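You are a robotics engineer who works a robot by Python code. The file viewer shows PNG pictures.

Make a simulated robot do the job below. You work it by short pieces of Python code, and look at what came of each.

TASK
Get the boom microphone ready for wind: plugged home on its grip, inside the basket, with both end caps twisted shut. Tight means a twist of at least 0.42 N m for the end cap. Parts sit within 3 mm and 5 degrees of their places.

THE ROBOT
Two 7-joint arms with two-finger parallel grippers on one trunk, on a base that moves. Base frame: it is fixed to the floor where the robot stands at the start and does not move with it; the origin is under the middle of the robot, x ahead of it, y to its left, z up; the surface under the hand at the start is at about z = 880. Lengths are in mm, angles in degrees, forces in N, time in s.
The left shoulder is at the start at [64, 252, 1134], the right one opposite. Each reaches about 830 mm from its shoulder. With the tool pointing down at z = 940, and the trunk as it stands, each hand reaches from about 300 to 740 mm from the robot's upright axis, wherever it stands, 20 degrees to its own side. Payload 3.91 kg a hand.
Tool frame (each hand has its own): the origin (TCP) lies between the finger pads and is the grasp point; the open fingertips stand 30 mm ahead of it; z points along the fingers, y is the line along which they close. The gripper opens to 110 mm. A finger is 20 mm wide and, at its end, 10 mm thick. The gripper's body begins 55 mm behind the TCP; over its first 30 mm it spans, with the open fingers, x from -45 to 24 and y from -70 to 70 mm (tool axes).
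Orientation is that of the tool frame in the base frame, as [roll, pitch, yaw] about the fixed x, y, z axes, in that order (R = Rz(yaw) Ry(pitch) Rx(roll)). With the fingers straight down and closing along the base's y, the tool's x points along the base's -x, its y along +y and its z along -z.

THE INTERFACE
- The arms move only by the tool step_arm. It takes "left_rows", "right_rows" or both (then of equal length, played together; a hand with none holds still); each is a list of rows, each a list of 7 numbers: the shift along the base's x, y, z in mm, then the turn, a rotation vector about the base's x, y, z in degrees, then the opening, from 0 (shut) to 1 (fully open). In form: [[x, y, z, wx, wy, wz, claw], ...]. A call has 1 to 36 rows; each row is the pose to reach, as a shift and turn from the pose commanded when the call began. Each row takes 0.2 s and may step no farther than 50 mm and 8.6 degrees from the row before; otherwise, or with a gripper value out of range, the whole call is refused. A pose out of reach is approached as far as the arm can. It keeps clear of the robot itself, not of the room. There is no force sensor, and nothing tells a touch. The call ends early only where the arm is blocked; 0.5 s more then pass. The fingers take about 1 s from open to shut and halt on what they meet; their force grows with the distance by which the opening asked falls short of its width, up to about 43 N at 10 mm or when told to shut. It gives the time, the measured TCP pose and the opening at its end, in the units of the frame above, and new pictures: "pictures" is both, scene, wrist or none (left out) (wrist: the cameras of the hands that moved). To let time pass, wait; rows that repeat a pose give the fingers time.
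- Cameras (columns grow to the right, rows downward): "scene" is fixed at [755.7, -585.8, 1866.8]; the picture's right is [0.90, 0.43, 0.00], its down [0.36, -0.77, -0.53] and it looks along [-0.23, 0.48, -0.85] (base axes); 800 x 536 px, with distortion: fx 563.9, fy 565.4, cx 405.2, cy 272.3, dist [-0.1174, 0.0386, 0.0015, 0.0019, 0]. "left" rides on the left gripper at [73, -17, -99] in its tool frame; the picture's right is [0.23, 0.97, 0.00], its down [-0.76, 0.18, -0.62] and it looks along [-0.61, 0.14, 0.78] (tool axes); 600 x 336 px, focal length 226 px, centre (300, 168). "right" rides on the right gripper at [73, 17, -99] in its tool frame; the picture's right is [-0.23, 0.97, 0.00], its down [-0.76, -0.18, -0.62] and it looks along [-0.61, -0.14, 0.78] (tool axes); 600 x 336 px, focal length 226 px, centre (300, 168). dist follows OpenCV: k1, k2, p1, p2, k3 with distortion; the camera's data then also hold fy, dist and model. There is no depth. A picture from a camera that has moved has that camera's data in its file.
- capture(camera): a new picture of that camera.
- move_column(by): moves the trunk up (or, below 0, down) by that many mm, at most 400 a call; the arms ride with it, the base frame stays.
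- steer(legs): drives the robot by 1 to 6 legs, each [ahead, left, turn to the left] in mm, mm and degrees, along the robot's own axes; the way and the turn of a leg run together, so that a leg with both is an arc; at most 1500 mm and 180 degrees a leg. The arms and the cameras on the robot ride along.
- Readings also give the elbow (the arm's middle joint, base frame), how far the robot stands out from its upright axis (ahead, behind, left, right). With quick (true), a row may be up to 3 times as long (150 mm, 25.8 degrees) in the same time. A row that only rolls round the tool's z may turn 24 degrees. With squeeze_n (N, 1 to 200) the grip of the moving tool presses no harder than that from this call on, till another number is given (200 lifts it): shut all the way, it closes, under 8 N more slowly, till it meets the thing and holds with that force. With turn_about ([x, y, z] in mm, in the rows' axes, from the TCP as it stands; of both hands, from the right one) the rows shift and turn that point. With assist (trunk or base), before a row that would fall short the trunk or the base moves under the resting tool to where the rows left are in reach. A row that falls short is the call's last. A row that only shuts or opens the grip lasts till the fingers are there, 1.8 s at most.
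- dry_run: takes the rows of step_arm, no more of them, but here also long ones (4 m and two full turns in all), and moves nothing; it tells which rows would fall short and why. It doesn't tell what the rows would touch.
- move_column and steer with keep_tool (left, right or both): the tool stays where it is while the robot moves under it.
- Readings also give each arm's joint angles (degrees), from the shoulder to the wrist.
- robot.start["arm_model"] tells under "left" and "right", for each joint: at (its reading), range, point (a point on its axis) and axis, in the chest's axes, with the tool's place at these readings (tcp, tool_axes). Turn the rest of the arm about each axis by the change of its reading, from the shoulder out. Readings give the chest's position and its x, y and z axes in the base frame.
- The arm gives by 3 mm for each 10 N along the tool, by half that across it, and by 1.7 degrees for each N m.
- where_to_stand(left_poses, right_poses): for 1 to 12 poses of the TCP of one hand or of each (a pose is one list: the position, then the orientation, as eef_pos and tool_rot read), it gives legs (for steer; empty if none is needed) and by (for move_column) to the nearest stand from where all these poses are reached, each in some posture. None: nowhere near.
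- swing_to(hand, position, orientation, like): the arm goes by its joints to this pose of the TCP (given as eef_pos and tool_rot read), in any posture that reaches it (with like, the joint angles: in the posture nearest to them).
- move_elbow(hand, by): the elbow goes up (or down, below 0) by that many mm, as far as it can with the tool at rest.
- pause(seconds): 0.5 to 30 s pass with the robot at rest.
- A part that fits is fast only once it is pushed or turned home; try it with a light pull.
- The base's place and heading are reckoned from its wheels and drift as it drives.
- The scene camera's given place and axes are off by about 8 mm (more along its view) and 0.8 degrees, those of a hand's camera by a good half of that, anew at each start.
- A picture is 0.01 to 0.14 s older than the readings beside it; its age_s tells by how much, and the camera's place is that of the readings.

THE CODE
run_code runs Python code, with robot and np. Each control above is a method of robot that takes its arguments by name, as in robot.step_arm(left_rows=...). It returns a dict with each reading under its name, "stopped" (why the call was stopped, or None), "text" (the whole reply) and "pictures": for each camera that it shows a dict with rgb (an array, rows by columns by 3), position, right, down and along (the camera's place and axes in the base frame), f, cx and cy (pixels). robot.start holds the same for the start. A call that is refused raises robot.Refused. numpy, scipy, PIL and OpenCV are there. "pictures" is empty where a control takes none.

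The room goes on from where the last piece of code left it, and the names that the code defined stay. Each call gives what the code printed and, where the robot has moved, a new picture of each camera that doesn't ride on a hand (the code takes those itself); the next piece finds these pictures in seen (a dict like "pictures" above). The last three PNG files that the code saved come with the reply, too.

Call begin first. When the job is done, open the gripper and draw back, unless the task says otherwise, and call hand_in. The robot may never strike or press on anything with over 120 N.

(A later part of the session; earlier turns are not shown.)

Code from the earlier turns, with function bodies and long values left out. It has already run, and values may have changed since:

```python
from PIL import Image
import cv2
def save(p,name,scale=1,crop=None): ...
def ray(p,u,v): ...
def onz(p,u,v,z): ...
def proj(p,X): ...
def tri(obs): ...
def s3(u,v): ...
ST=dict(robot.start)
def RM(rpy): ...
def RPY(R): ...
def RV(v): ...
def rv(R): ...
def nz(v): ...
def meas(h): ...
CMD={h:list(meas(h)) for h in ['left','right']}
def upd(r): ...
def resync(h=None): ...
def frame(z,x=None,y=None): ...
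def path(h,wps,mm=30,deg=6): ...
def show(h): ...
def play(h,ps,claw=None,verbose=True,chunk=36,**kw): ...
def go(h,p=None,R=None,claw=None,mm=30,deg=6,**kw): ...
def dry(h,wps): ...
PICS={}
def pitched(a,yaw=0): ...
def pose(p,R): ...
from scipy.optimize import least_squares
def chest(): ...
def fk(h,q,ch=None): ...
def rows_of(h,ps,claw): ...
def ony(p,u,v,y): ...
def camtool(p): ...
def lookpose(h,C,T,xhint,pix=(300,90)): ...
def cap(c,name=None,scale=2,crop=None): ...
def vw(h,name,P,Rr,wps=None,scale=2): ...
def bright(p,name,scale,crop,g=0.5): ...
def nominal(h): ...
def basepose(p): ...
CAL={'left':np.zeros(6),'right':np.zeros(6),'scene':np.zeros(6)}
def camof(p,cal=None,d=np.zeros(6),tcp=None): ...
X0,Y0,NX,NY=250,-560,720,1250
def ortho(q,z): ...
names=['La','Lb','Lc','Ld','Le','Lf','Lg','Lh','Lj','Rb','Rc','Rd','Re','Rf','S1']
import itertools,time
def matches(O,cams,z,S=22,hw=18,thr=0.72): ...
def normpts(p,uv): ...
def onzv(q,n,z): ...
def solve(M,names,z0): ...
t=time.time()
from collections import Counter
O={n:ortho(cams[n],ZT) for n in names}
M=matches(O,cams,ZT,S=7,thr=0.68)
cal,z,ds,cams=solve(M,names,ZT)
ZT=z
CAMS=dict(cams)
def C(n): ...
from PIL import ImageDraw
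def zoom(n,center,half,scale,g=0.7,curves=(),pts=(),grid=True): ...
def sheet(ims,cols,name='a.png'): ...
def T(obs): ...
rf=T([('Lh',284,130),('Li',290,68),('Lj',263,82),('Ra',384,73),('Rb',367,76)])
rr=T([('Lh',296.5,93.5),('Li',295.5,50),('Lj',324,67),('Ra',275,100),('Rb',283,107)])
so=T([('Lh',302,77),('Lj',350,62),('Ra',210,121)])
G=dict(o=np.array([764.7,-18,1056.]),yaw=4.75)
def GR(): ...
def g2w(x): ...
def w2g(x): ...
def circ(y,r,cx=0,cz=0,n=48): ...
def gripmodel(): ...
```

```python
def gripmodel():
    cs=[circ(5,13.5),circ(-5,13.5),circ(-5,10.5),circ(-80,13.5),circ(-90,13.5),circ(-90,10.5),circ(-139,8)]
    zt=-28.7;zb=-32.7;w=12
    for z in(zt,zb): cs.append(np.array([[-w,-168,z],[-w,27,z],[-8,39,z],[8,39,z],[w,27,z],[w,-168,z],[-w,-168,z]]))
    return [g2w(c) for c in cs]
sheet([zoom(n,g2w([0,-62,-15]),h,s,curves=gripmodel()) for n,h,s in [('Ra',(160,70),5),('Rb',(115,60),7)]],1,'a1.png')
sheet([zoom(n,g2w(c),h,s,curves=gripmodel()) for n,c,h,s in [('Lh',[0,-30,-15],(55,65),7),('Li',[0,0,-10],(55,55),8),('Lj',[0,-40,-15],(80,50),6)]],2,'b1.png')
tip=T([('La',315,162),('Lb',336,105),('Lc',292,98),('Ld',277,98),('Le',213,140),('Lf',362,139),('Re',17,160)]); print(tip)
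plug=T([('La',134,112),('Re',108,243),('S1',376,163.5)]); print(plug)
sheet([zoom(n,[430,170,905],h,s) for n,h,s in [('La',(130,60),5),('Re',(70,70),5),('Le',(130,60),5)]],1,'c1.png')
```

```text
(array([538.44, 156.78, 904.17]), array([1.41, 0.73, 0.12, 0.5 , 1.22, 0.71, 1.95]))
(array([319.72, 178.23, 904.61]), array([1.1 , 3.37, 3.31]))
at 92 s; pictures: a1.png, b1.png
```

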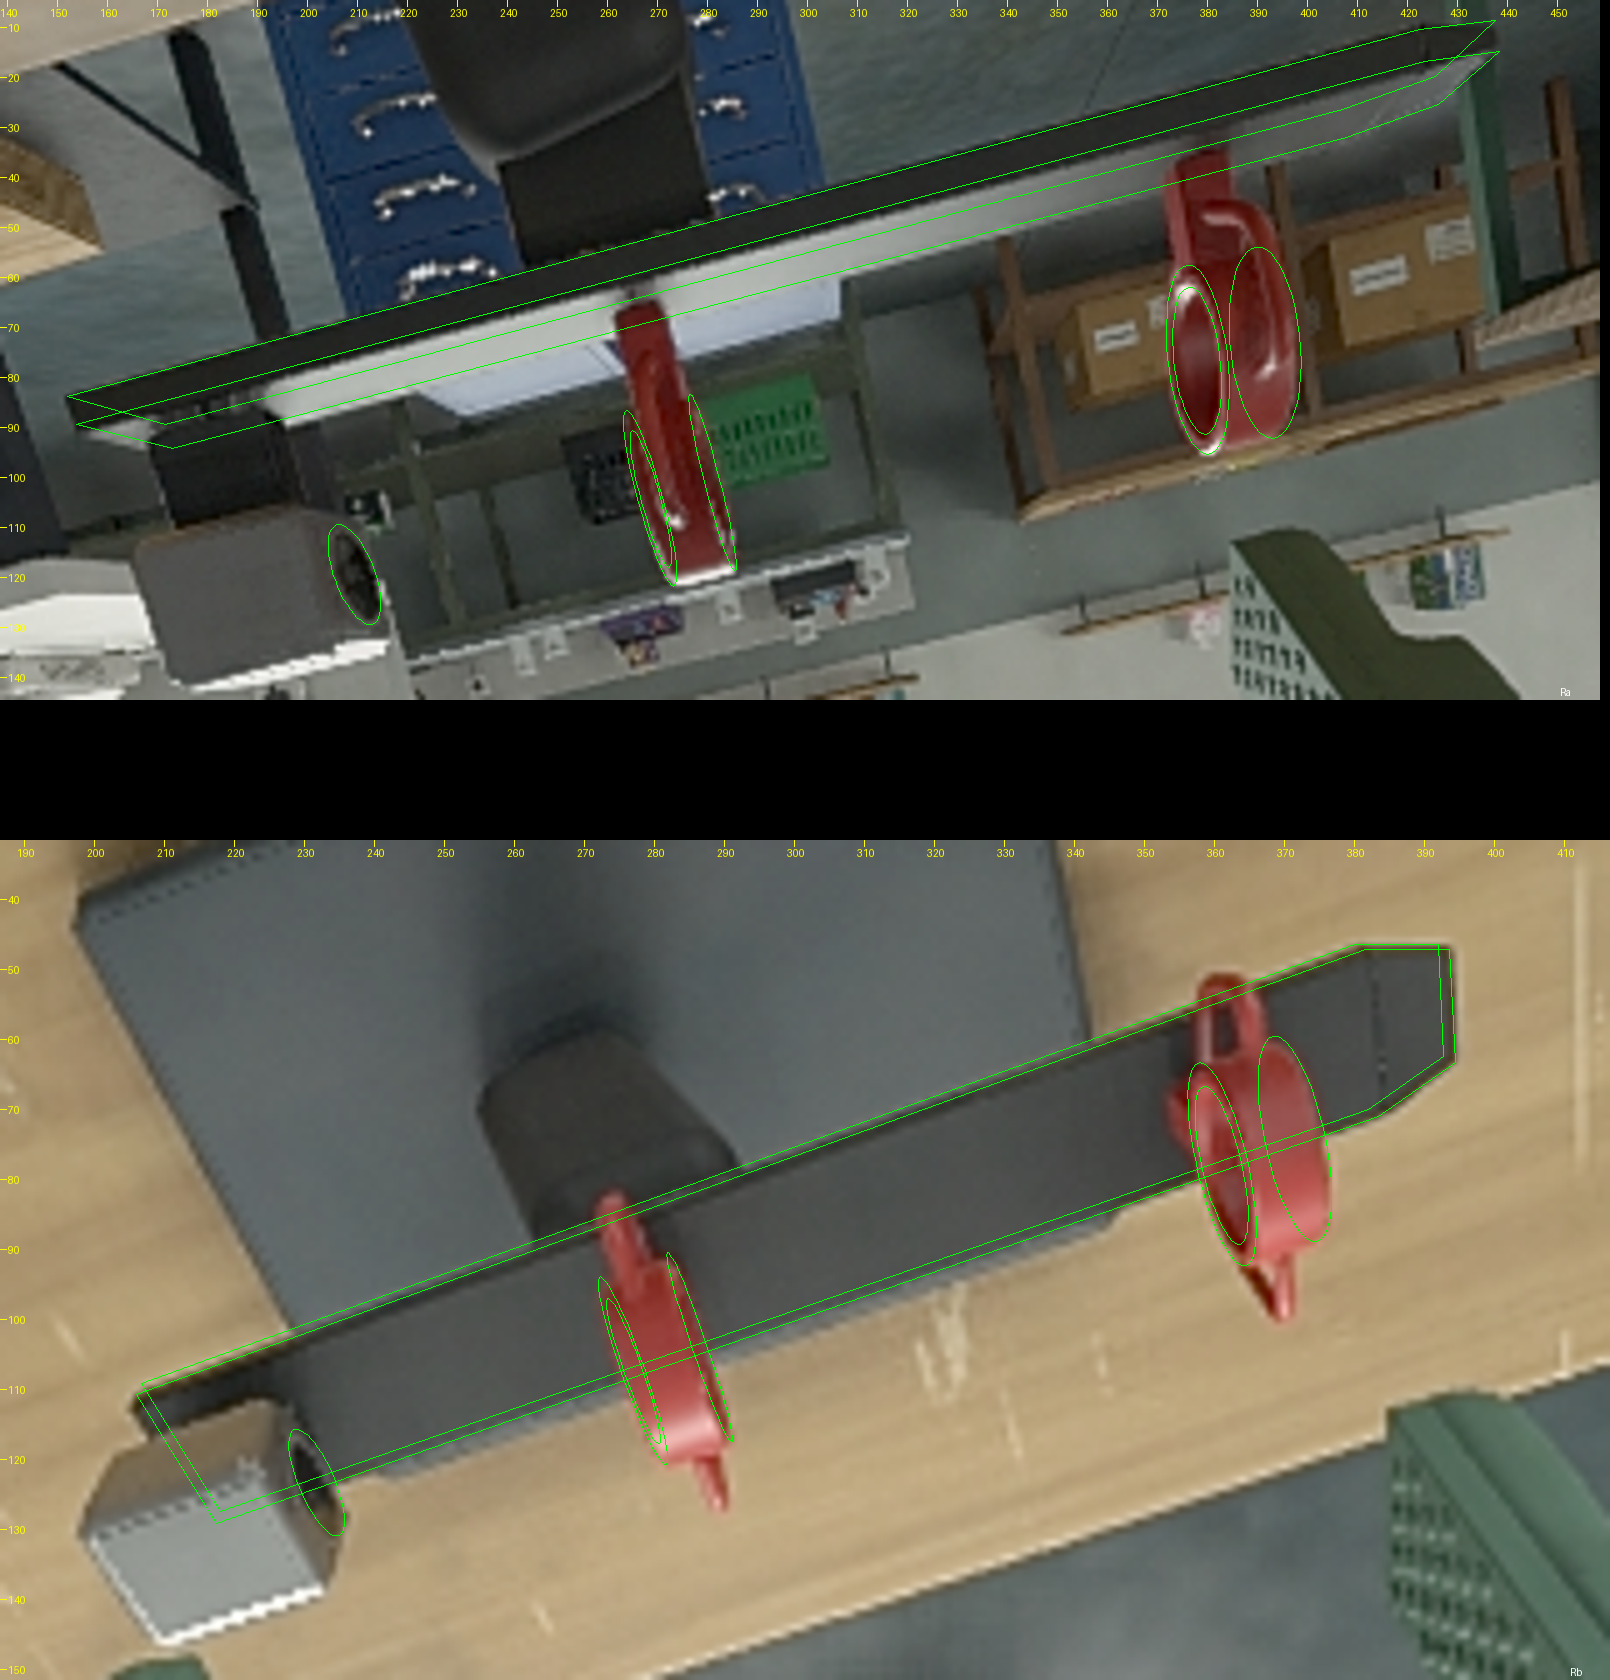

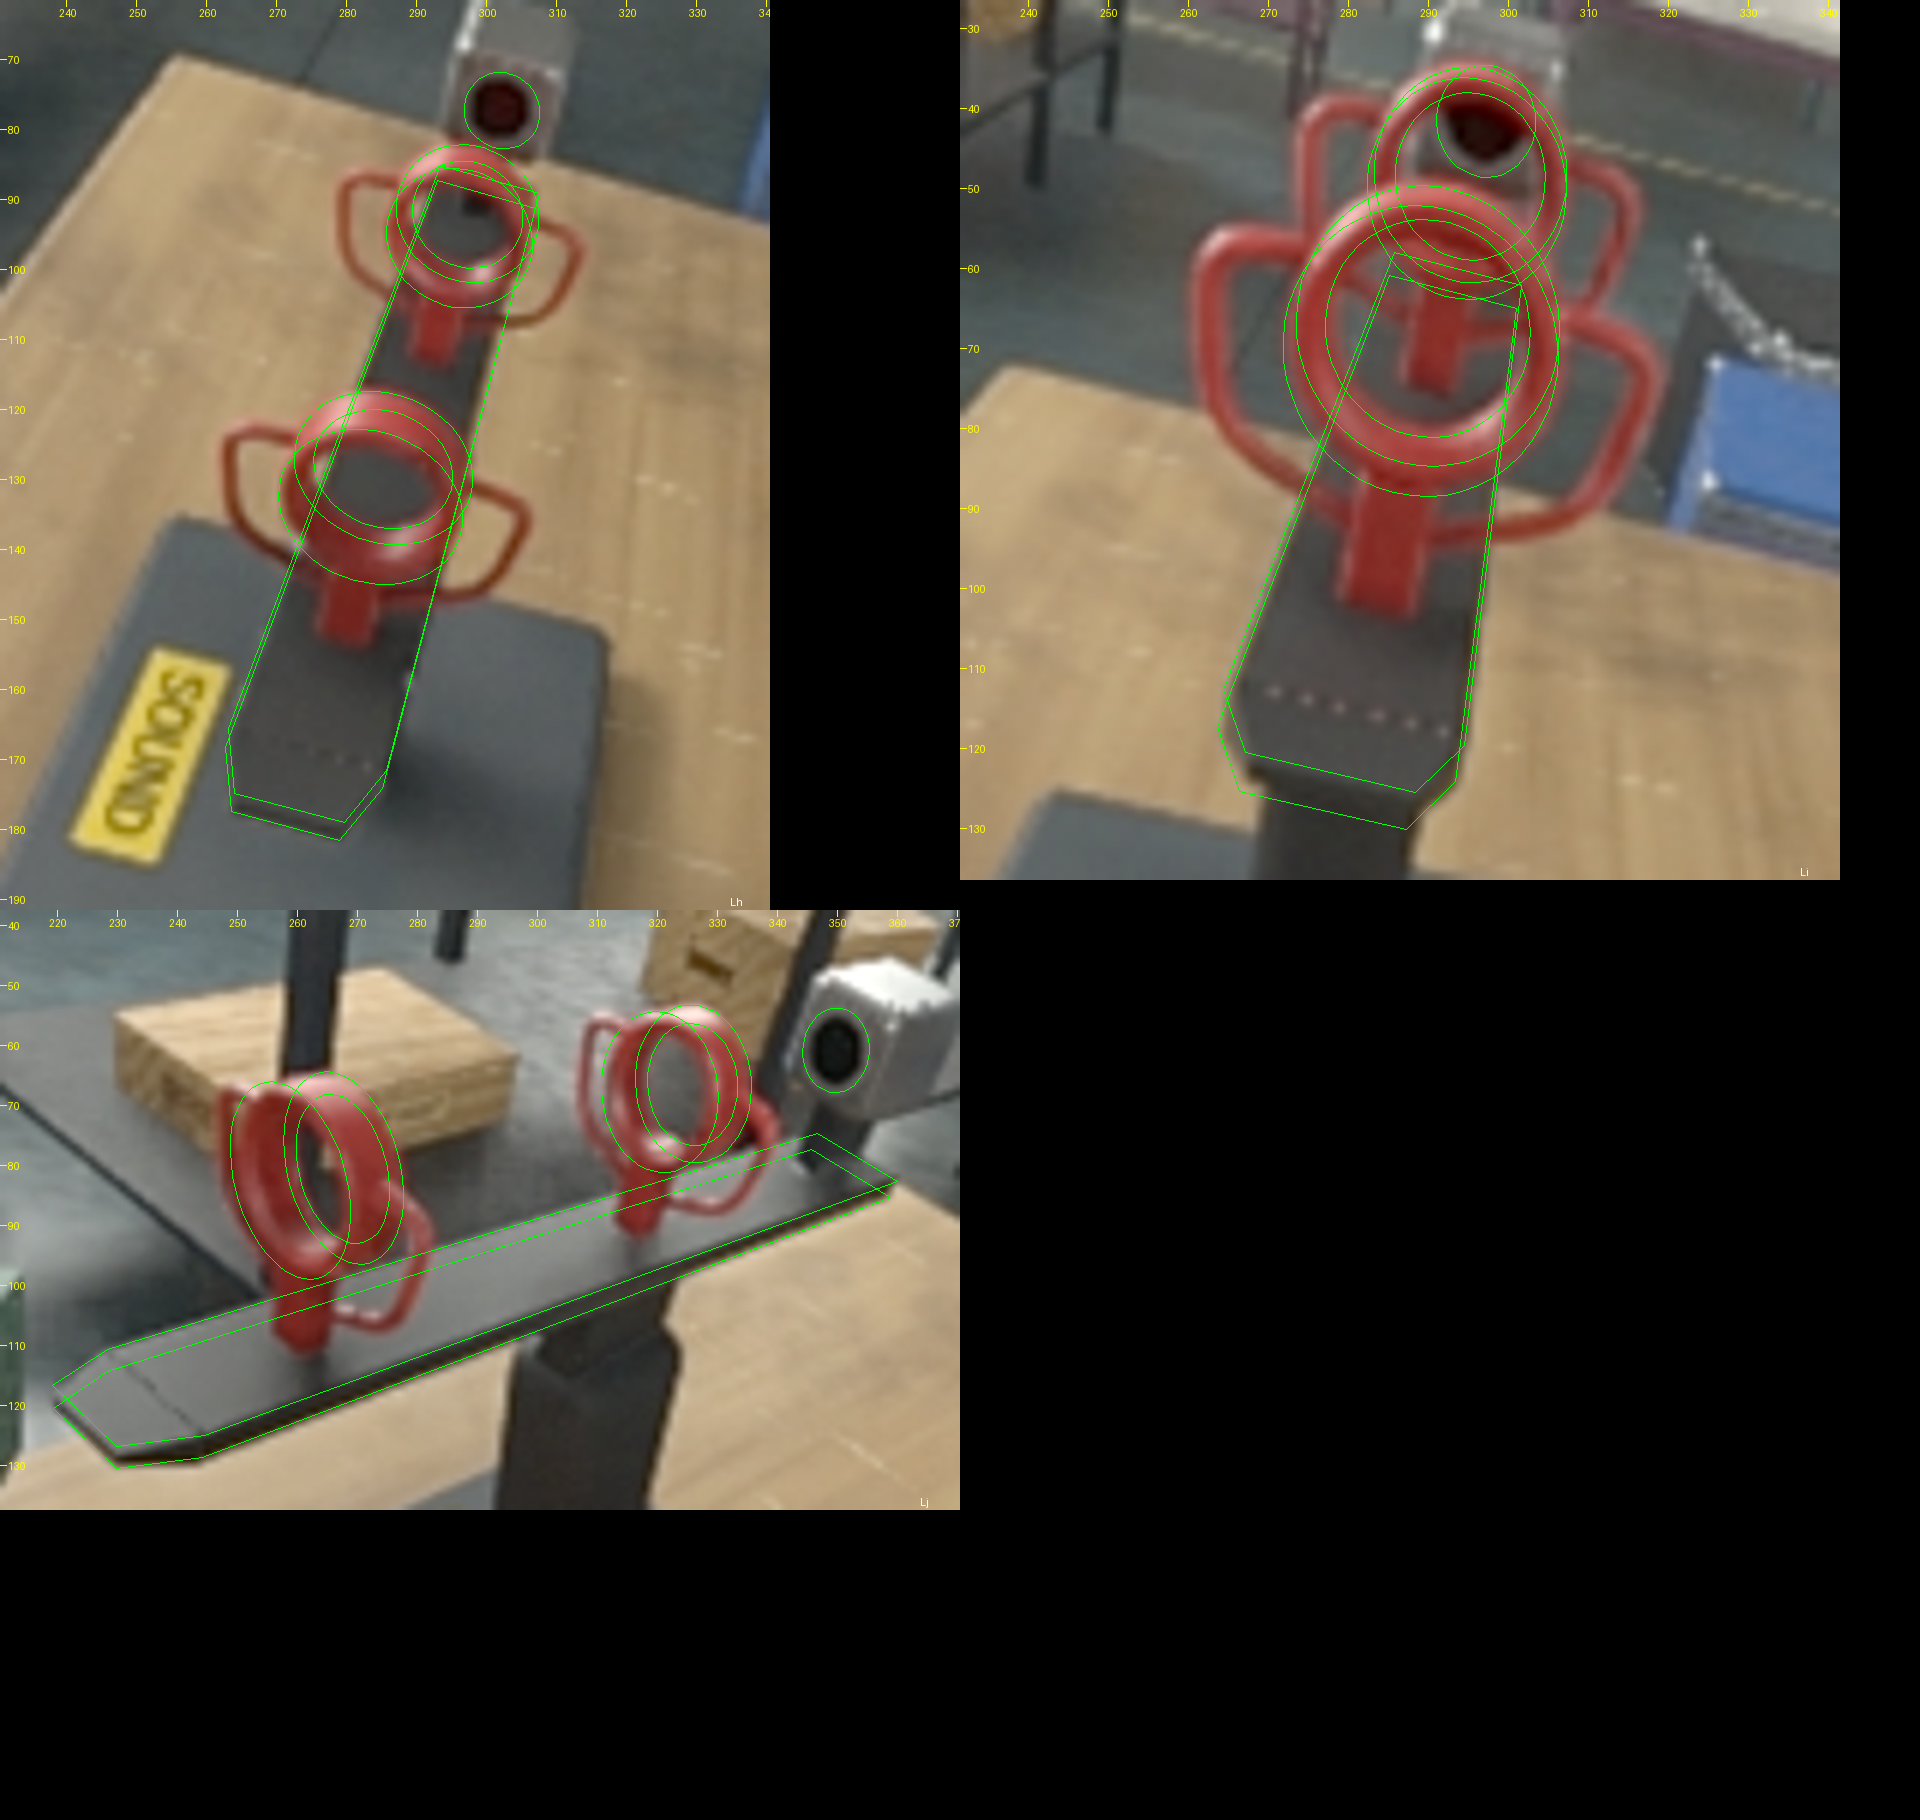

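```python
G['yaw']=4.83
def cylsil(q,A,B,r):
    A=np.array(A,float);B=np.array(B,float);a=nz(B-A); v=q['position']-A; v=v-a*(v@a); d=np.linalg.norm(v); e1=v/d; e2=np.cross(a,e1)
    c=r/d; s=np.sqrt(1-c*c); out=[]
    for sg in(1,-1):
        o=r*(c*e1+sg*s*e2); out.append(np.linspace(A+o,B+o,12))
    return out
def circ3(P,a,r,n=48):
    a=nz(a); e1=nz(np.cross(a,[0.01,0.02,1] if abs(a[2])<.9 else [1,0,0])); e2=np.cross(a,e1); t=np.linspace(0,2*np.pi,n+1)
    return np.array(P)+r*(np.outer(np.cos(t),e1)+np.outer(np.sin(t),e2))
def micmodel(q,tip,d,L=210,Lp=222,r=9.5):
    tip=np.array(tip); d=nz(d)
    return cylsil(q,tip,tip+d*L,r)+[circ3(tip,d,r),circ3(tip+d*L,d,r),circ3(tip+d*Lp,d,6.5)]
MT=np.array([539.5,156.7,904.2]); MD=nz([319.7-538.4,180-156.8,0])
sheet([zoom(n,[430,170,905],h,s,curves=micmodel(C(n),MT,MD)) for n,h,s in [('La',(125,45),5),('Le',(150,45),4)]],1,'a.png')
sheet([zoom(n,c,h,s,curves=micmodel(C(n),MT,MD)) for n,c,h,s in [('Re',[440,170,905],(60,60),5),('Lb',[490,160,905],(60,60),5),('Ld',[490,160,905],(60,60),5),('S1',[430,170,905],(60,60),5)]],2,'b.png')
```

```text
at 92 s; pictures: a.png, b.png
```

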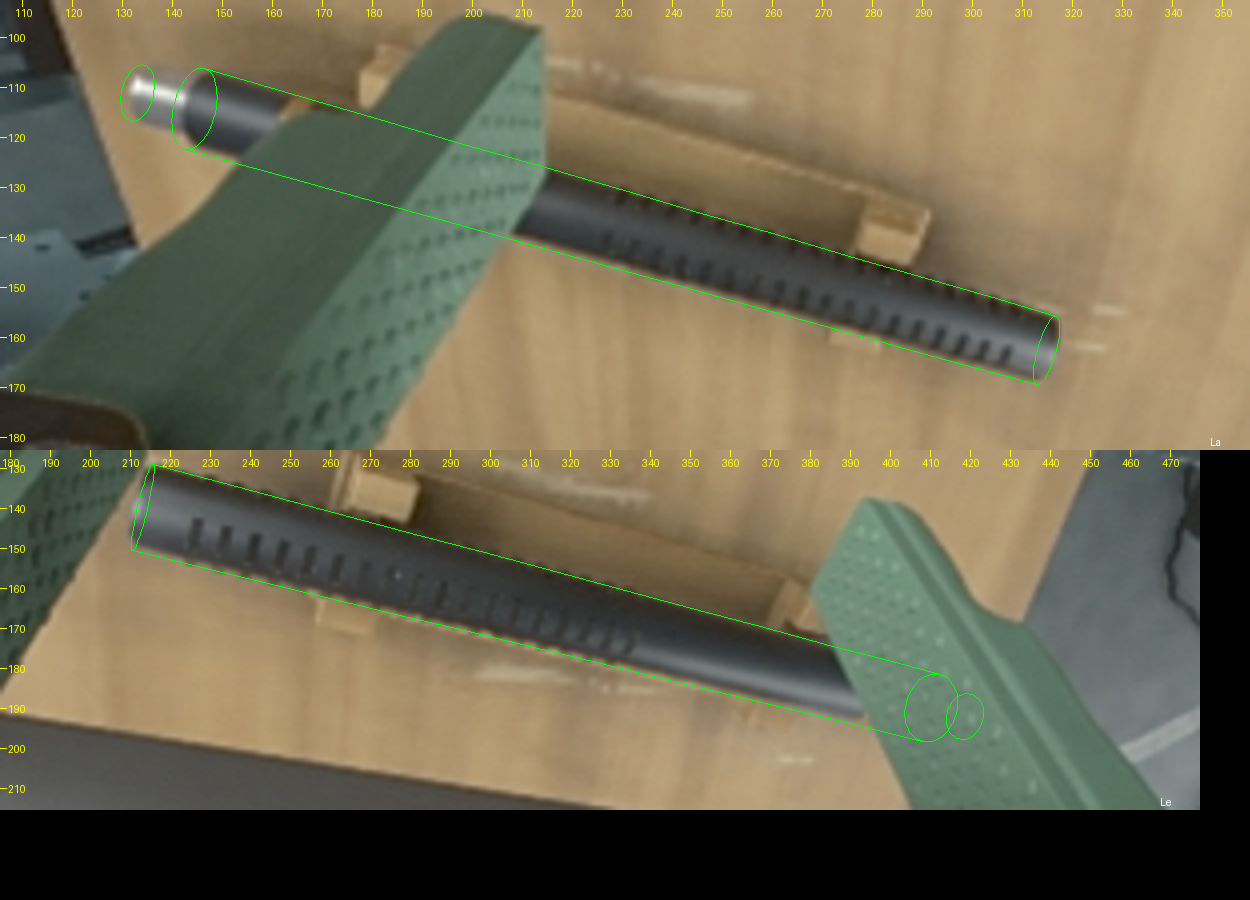

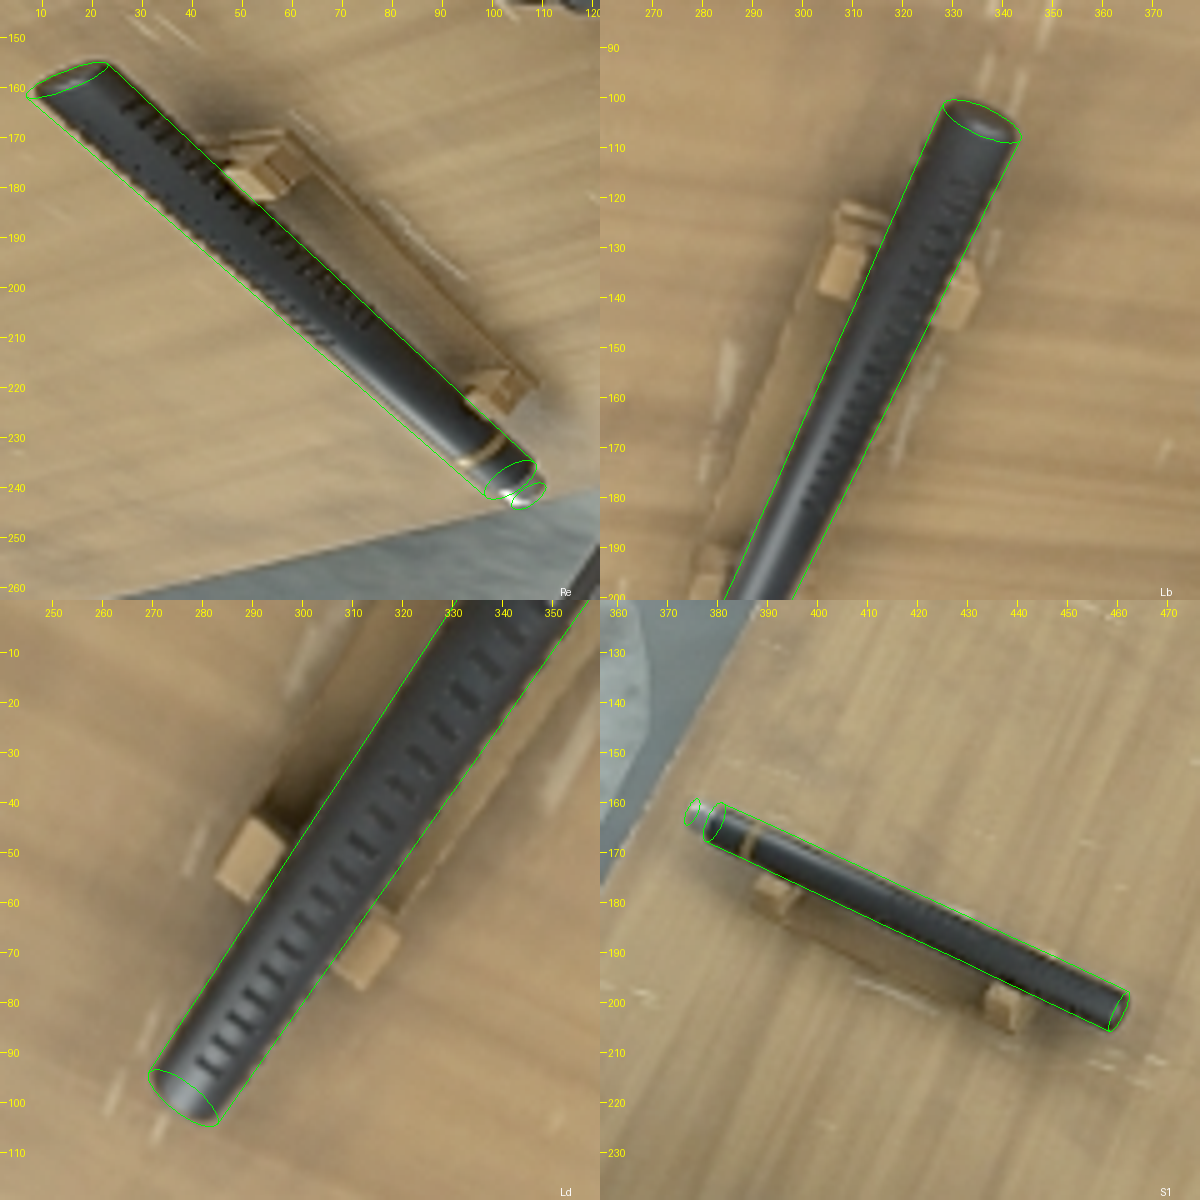

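```python
# mosaic of the table
acc=np.zeros((NX,NY),np.float32); wt=np.zeros((NX,NY),np.float32)
xs,ys=np.meshgrid(X0+np.arange(NX),Y0+np.arange(NY),indexing='ij')
for n in names:
    q=CAMS[n]; im,g,m=ortho(q,ZT)
    m=cv2.dilate(m,np.ones((25,25)))
    D=np.stack([xs-q['position'][0],ys-q['position'][1],np.full(xs.shape,ZT-q['position'][2])],-1); dist=np.linalg.norm(D,axis=-1)
    res=(D@q['along'])/q['f']/np.sqrt(abs(D[...,2])/dist)
    w=cv2.GaussianBlur(m.astype(np.float32),(0,0),3)*m/np.maximum(res,.5)**3
    acc+=g*w; wt+=w
MOS=(acc/np.maximum(wt,1e-6)).astype(np.float32); MOSM=cv2.erode((wt>1e-3).astype(np.uint8),np.ones((21,21)))
def refine(p,S=6,sp=1.0,sr=0.12,verbose=True):
    q=camof(p); im,g,m=ortho(q,ZT); m=m&MOSM; hw=16
    c=cv2.goodFeaturesToTrack(g,200,0.02,12,mask=m,blockSize=9); UV=[];XX=[]
    for j,i in ([] if c is None else c[:,0].astype(int)):
        if i-hw-S<0 or j-hw-S<0 or i+hw+S>=NX or j+hw+S>=NY: continue
        r=cv2.matchTemplate(MOS[i-hw-S:i+hw+S+1,j-hw-S:j+hw+S+1],g[i-hw:i+hw+1,j-hw:j+hw+1],cv2.TM_CCOEFF_NORMED); k=np.unravel_index(r.argmax(),r.shape)
        if r[k]<0.7 or min(k)==0 or max(k)==2*S: continue
        sub=lambda l,c,h:0.5*(l-h)/(l-2*c+h)
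        di=k[0]-S+sub(r[k[0]-1,k[1]],r[k],r[k[0]+1,k[1]]); dj=k[1]-S+sub(r[k[0],k[1]-1],r[k],r[k[0],k[1]+1])
        UV.append(proj(q,[X0+i,Y0+j,ZT])[0]); XX.append([X0+i+di,Y0+j+dj,ZT])
    d=np.zeros(6)
    if len(UV)>=4:
        UV=np.array(UV);XX=np.array(XX); sig=np.r_[[sp]*3,[sr]*3]
        def f(d):
            r=((proj(camof(p,None,d),XX)-UV)/0.35).ravel(); return np.r_[np.sign(r)*np.sqrt(np.log1p(r*r)),d/sig]
        s=least_squares(f,d,x_scale=sig); d=s.x
        sd=np.sqrt(np.diag(np.linalg.inv(s.jac.T@s.jac)))
        if verbose: print(' refine n',len(UV),'d',d,'sd',sd[:3])
    elif verbose: print(' refine: too few',len(UV))
    P,R=p['bp']; p['true']=(P+d[:3],RV(d[3:])@R)
    return camof(p,None,d)
def shot(h,name,scale=2,ref=True,savepic=True,**kw):
    upd(robot.pause(seconds=0.5))
    p=cap(h); PICS[name]=p
    if savepic: save(p,name+'.png',scale)
    if ref: CAMS[name]=refine(p,**kw)
    else: CAMS[name]=camof(p); p['true']=p['bp']
    print(' ',name,'true-cmd',p['true'][0]-CMD[h][0],rv(p['true'][1]@CMD[h][1].T),'read-cmd',p['tcp'][0]-CMD[h][0])
    return p
for n in ['Li','Rg']: CAMS[n]=refine(PICS[n])
# right hand back to a parking place
wps=[([530,-520,1060],None),([540,-450,1100],frame([0,0.2,-1],x=[0.5,-1,0]))]
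dry('right',wps)
PM=MT+MD*23+[0,0,12]; RMi=frame([0,0,-1],x=MD)
dry('left',[([560,200,1080],RMi),(PM+[0,0,60],RMi),(PM,RMi)])
```

```text
refine n 76 d [ 0.2  -0.   -0.63  0.05 -0.04  0.03] sd [0.26 0.3  0.37]
 refine: too few 0
every row is in reach
every row is in reach
at 92 s; pictures: scene
```

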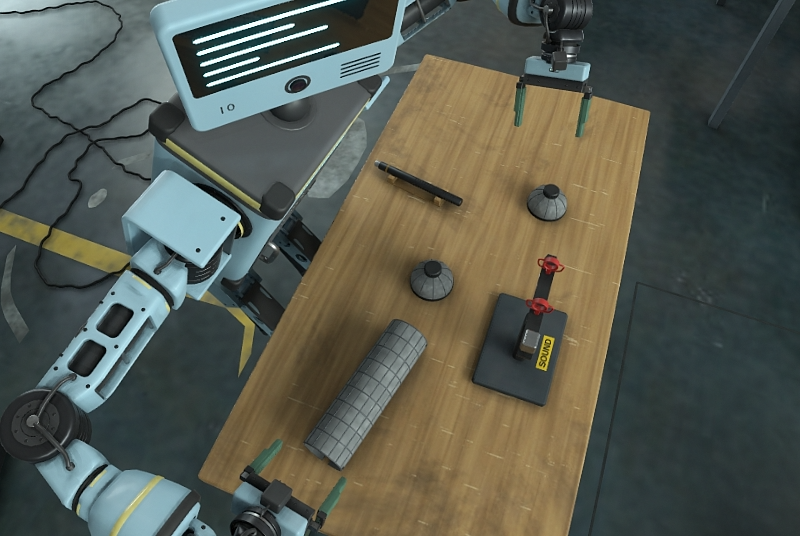

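```python
wps=[([530,-520,1060],None),([550,-420,1100],frame([0,0.1,-1],x=[1,-0.1,0])),([570,-350,1120],frame([0,0,-1],x=[0,1,0])),([580,-300,1140],pitched(20))]
r=dry('right',wps)
if 'every row' in r['text']: play('right',path('right',wps))
play('left',path('left',[([560,200,1080],RMi),(PM+[0,0,55],RMi)]),claw=0.5)
p=shot('left','Lm0')
zoom('Lm0',[300,110],(150,100),4,curves=micmodel(C('Lm0'),MT,MD)).save('a.png')
```

```text
every row is in reach
right pos [ 580.  -300.1 1141.7] rpy [179.7  19.8 180. ] w 110.0 err [ 0.  -0.1  1.7] [0.28 0.2  0.1 ] J [ 139.3   60.8  -76.7  126.2  -79.9  101.2 -113.6] elb [ 401.2 -565.9 1205.8]
left pos [516.7 159.  973.4] rpy [179.9  -0.1 174. ] w 55.1 err [ 0.07 -0.13  2.2 ] [0.11 0.09 0.06] J [ 138.8   51.1 -106.5  136.4  -80.3   80.9 -103.3] elb [ 450.7  455.8 1208. ]
 refine n 110 d [ 0.58 -1.2   0.06  0.07 -0.03 -0.02] sd [0.1  0.09 0.1 ]
  Lm0 true-cmd [ 0.05 -0.16  1.97] [0.11 0.12 0.07] read-cmd [ 0.17 -0.53  2.4 ]
at 110 s; pictures: scene, Lm0.png, a.png
```

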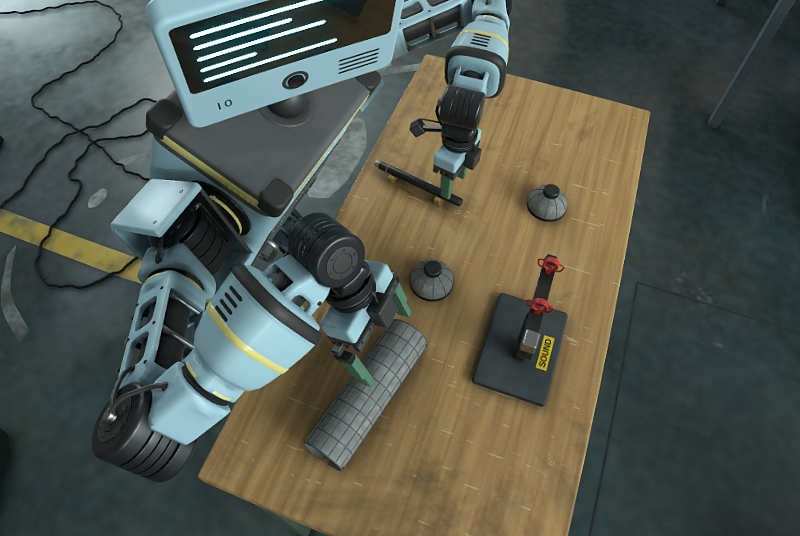

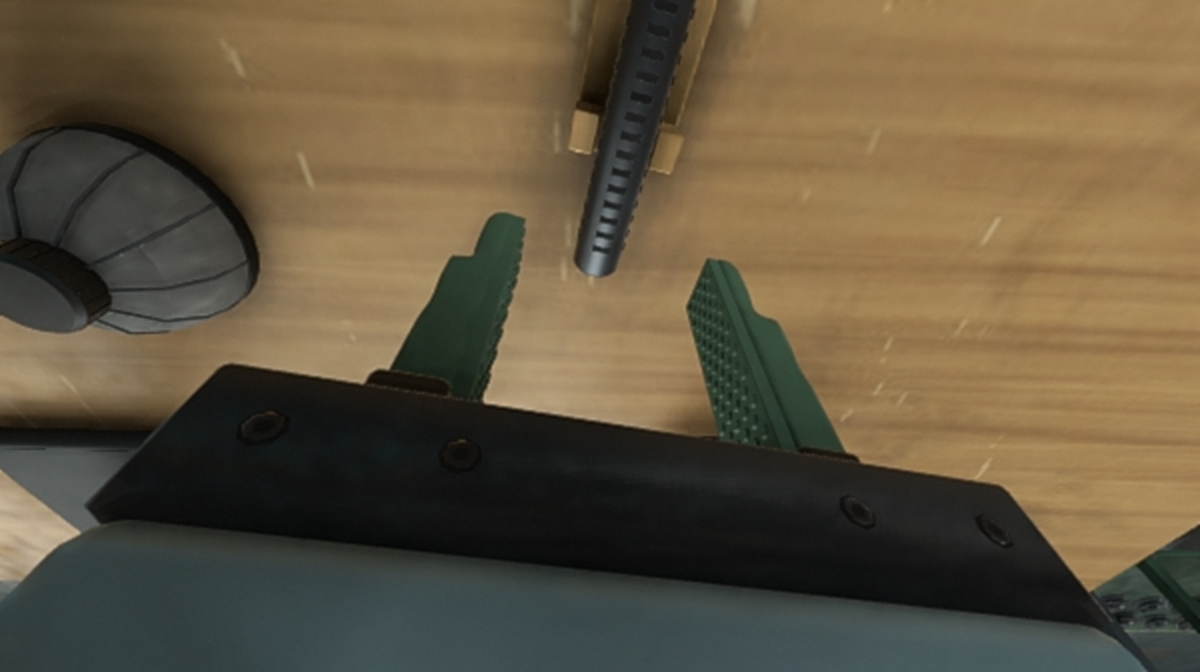

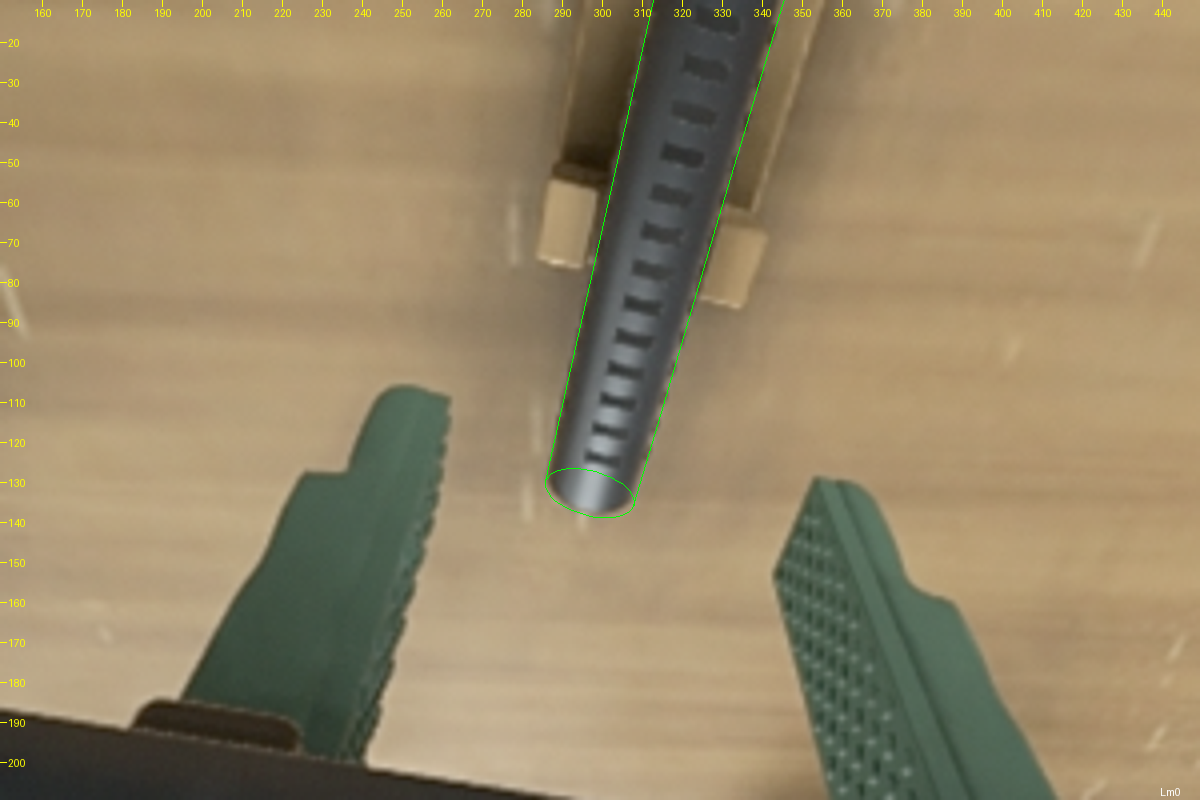

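```python
def t2w(p,x):
    P,R=p['true']; return P+np.array(x,float)@R.T
def fingers(p,w):
    return [(t2w(p,[[-10,s*w/2,-20],[-10,s*w/2,30],[10,s*w/2,30],[10,s*w/2,-20]]),(255,0,255)) for s in(1,-1)]
go('left',PM,RMi,mm=15)
p=shot('left','Lm1',savepic=False)
zoom('Lm1',[300,110],(150,100),4,curves=micmodel(C('Lm1'),MT,MD)+fingers(p,ST['left_gripper_width'])).save('a.png')
P,R=p['true']; print('mic tip in tool',R.T@(MT-P),R.T@MD)
```

```text
left pos [519.3 157.3 915.4] rpy [179.9  -0.1 174. ] w 55.1 err [ 2.67 -1.83 -0.8 ] [0.11 0.09 0.06] J [ 131.9   49.6 -111.9  136.1  -90.9   76.  -101. ] elb [ 461.9  448.1 1174.9]
 refine n 47 d [-0.06 -0.32  0.24 -0.05 -0.05 -0.06] sd [0.07 0.11 0.07]
  Lm1 true-cmd [ 0.85 -0.9  -1.63] [ 0.03  0.05 -0.01] read-cmd [ 2.47 -1.73 -0.5 ]
mic tip in tool [-22.07   0.8   10.35] [ 1. -0.  0.]
at 111 s; pictures: scene, a.png
```

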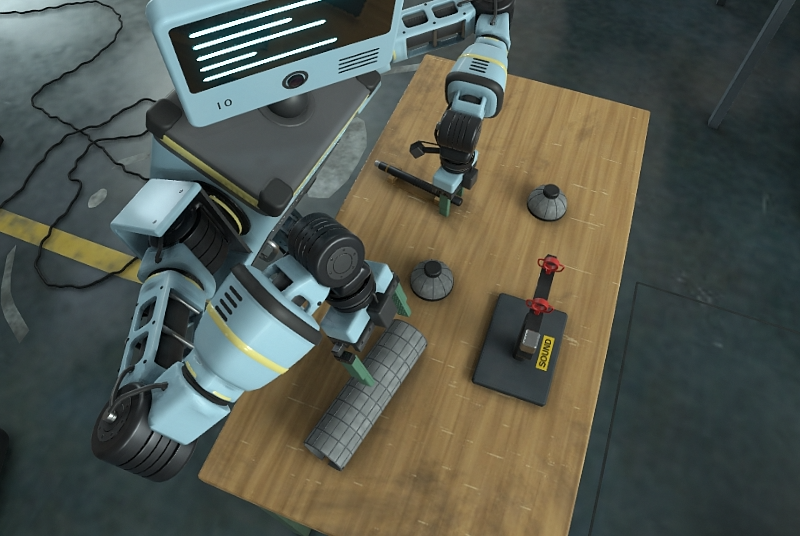

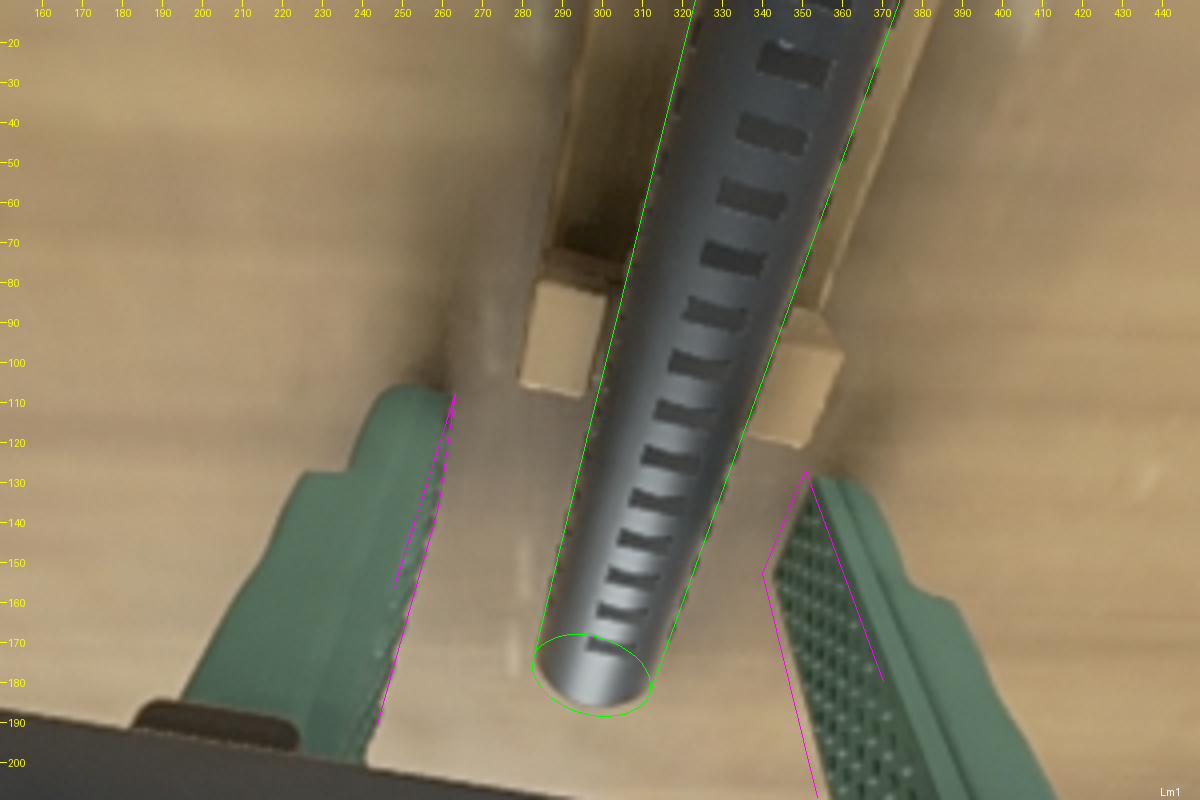

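```python
def grip(h,claw,n=2,**kw):
    return play(h,[tuple(CMD[h])]*n,claw,**kw)
grip('left',0.0,3)
p=shot('left','Lm2',savepic=False)
go('left',PM+[0,0,30],mm=6)
go('left',PM+[0,0,100],mm=20)
p=shot('left','Lm3',savepic=False)
P1,R1_=PICS['Lm1']['true']
def mic_in(p,tip=[-22.07,0.3,10.35],d=[1,0,0]): return t2w(p,tip),p['true'][1]@nz(d)
sheet([zoom(n,[300,110],(90,100),4,curves=micmodel(C(n),*mic_in(PICS[n]))) for n in ['Lm2','Lm3']],2)
```

```text
left pos [519.1 157.4 915.8] rpy [179.9  -0.1 174. ] w 17.9 err [ 2.47 -1.73 -0.4 ] [0.11 0.09 0.06] J [ 132.    49.7 -111.9  136.2  -90.9   76.  -101. ] elb [ 463.4  452.2 1181.1]
 refine n 67 d [-0.02 -0.43  0.25 -0.    0.03 -0.04] sd [0.06 0.08 0.06]
  Lm2 true-cmd [ 0.9  -1.01 -1.55] [0.08 0.12 0.02] read-cmd [ 2.47 -1.73 -0.4 ]
left pos [515.2 158.3 946.6] rpy [179.9   0.2 174. ] w 17.9 err [-1.43 -0.83  0.4 ] [ 0.08 -0.21  0.06] J [ 135.2   50.7 -108.5  137.   -85.6   78.8 -101.8] elb [ 455.9  454.5 1193.6]
left pos [ 516.8  159.  1018.7] rpy [179.9   0.1 173.9] w 17.9 err [ 0.17 -0.13  2.5 ] [ 0.09 -0.11 -0.04] J [ 142.6   51.2 -101.9  134.9  -73.1   84.9 -104.6] elb [ 443.2  455.1 1229.2]
 refine n 192 d [-0.12 -1.18 -0.5  -0.02  0.02 -0.04] sd [0.09 0.09 0.08]
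  Lm3 true-cmd [-0.37 -0.78  0.57] [ 0.08 -0.11  0.05] read-cmd [ 0.37 -0.03  2.1 ]
at 116 s; pictures: scene, a.png
```

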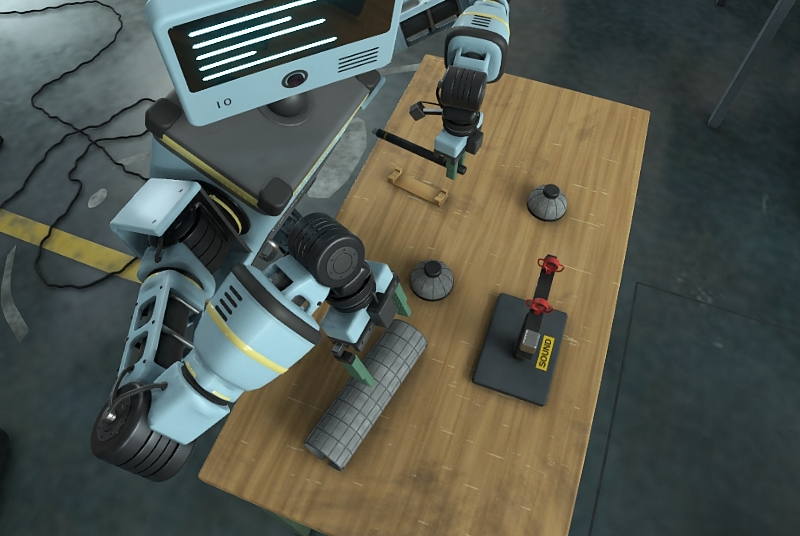

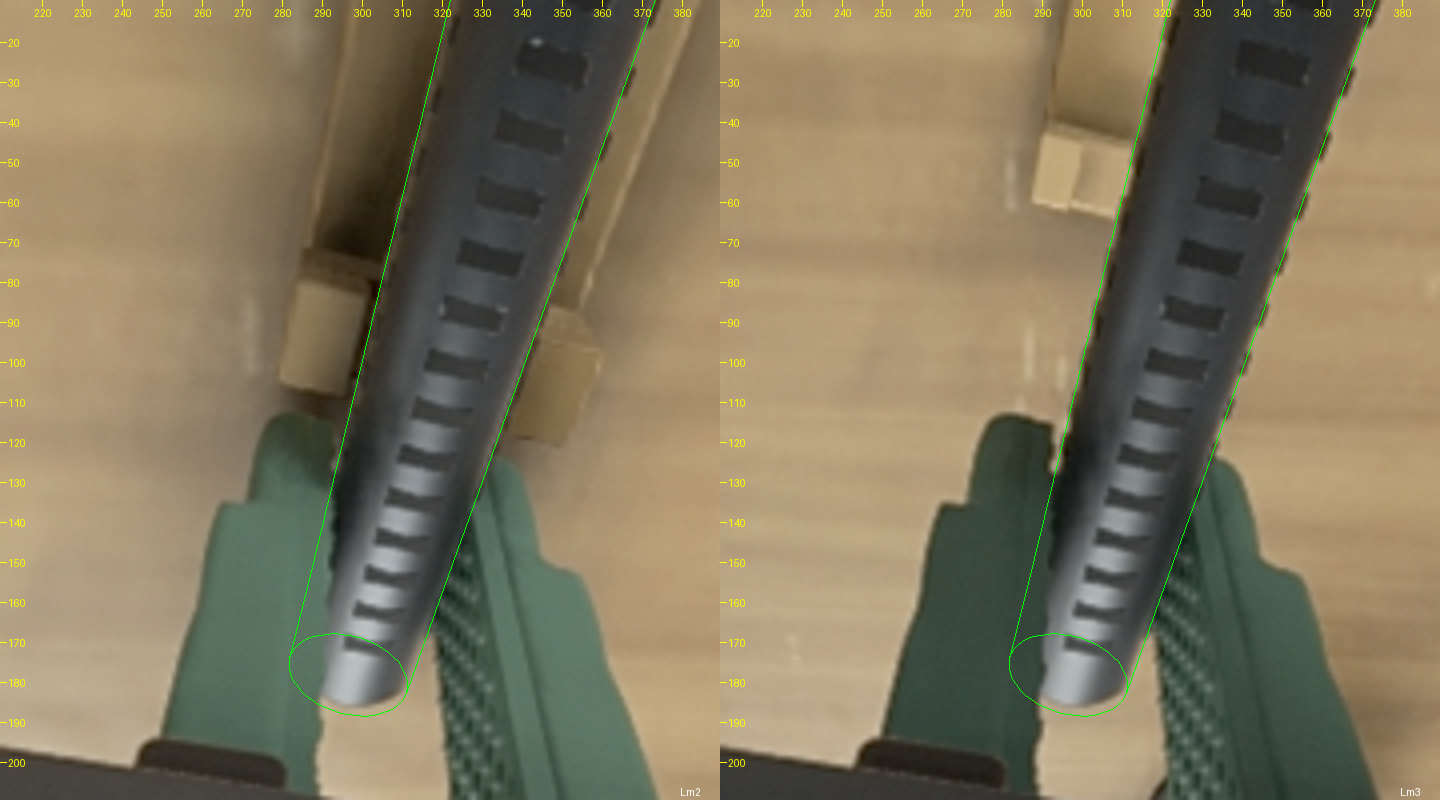

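```python
AX=GR()[:,1]; BX=GR()[:,0]; UP=np.array([0,0,1.])
RI=frame([0,0,-1],x=-AX)
MIC=dict(tip=np.array([-22.07,0.3,10.35]),d=np.array([1.,0,0]))
def mic_tcp(yplug,off=(0,0),R=None):
    R=RI if R is None else R
    plug=MIC['tip']+222*nz(MIC['d'])
    return g2w([off[0],yplug,off[1]])-R@plug
wps=[([590,170,1080],None),([640,220,1090],RI),(mic_tcp(35)+[0,0,15],RI),(mic_tcp(25),RI)]
r=dry('left',wps+[(mic_tcp(-153),RI)])
if 'every row' in r['text']:
    play('left',path('left',wps,25,5))
    pl=shot('left','Lm4',savepic=False)
    P,Rr=lookpose('right',[580,-40,1075],g2w([0,0,0]),[0,0,-1],pix=(300,80)); print(P,Rr[:,2])
    vw('right','Rm4',P,Rr,wps=[([600,-150,1150],pitched(45))])
    CAMS['Rm4']=refine(PICS['Rm4'])
    def micw(pl): return t2w(pl,MIC['tip']),pl['true'][1]@nz(MIC['d'])
    zoom('Rm4',g2w([0,20,0]),(120,60),6,curves=micmodel(C('Rm4'),*micw(pl))+gripmodel()).save('a.png')
```

```text
every row is in reach
left pos [ 745.4  206.5 1068.5] rpy [179.8   0.  -85.3] w 17.9 err [-0.66  0.34  2.15] [-0.02  0.2  -0.13] J [ 143.6   35.  -111.1   79.2  -67.9   89.3  -45.1] elb [ 492.6  383.4 1250.7]
 refine n 170 d [-0.08  0.09 -0.28  0.06  0.02 -0.02] sd [0.13 0.18 0.14]
  Lm4 true-cmd [-0.48  0.86  1.59] [-0.08  0.16 -0.12] read-cmd [-0.76  0.34  2.35]
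[ 700.46  -36.16 1104.1 ] [ 0.91  0.18 -0.38]
right pos [ 699.1  -34.3 1103. ] rpy [ 176.3   67.2 -172.9] w 110.0 err [-1.36  1.86 -1.1 ] [-0.12  0.12  0.05] J [ 131.2   20.2  -95.9  119.9 -146.6   84.4  -82.8] elb [ 538.2 -375.7 1211.7]
 cam in cmd [ 73.92  17.73 -98.42]  tcp err now [-1.46  0.26 -1.7 ]
 refine: too few 0
at 126 s; pictures: scene, Rm4.png, a.png
```

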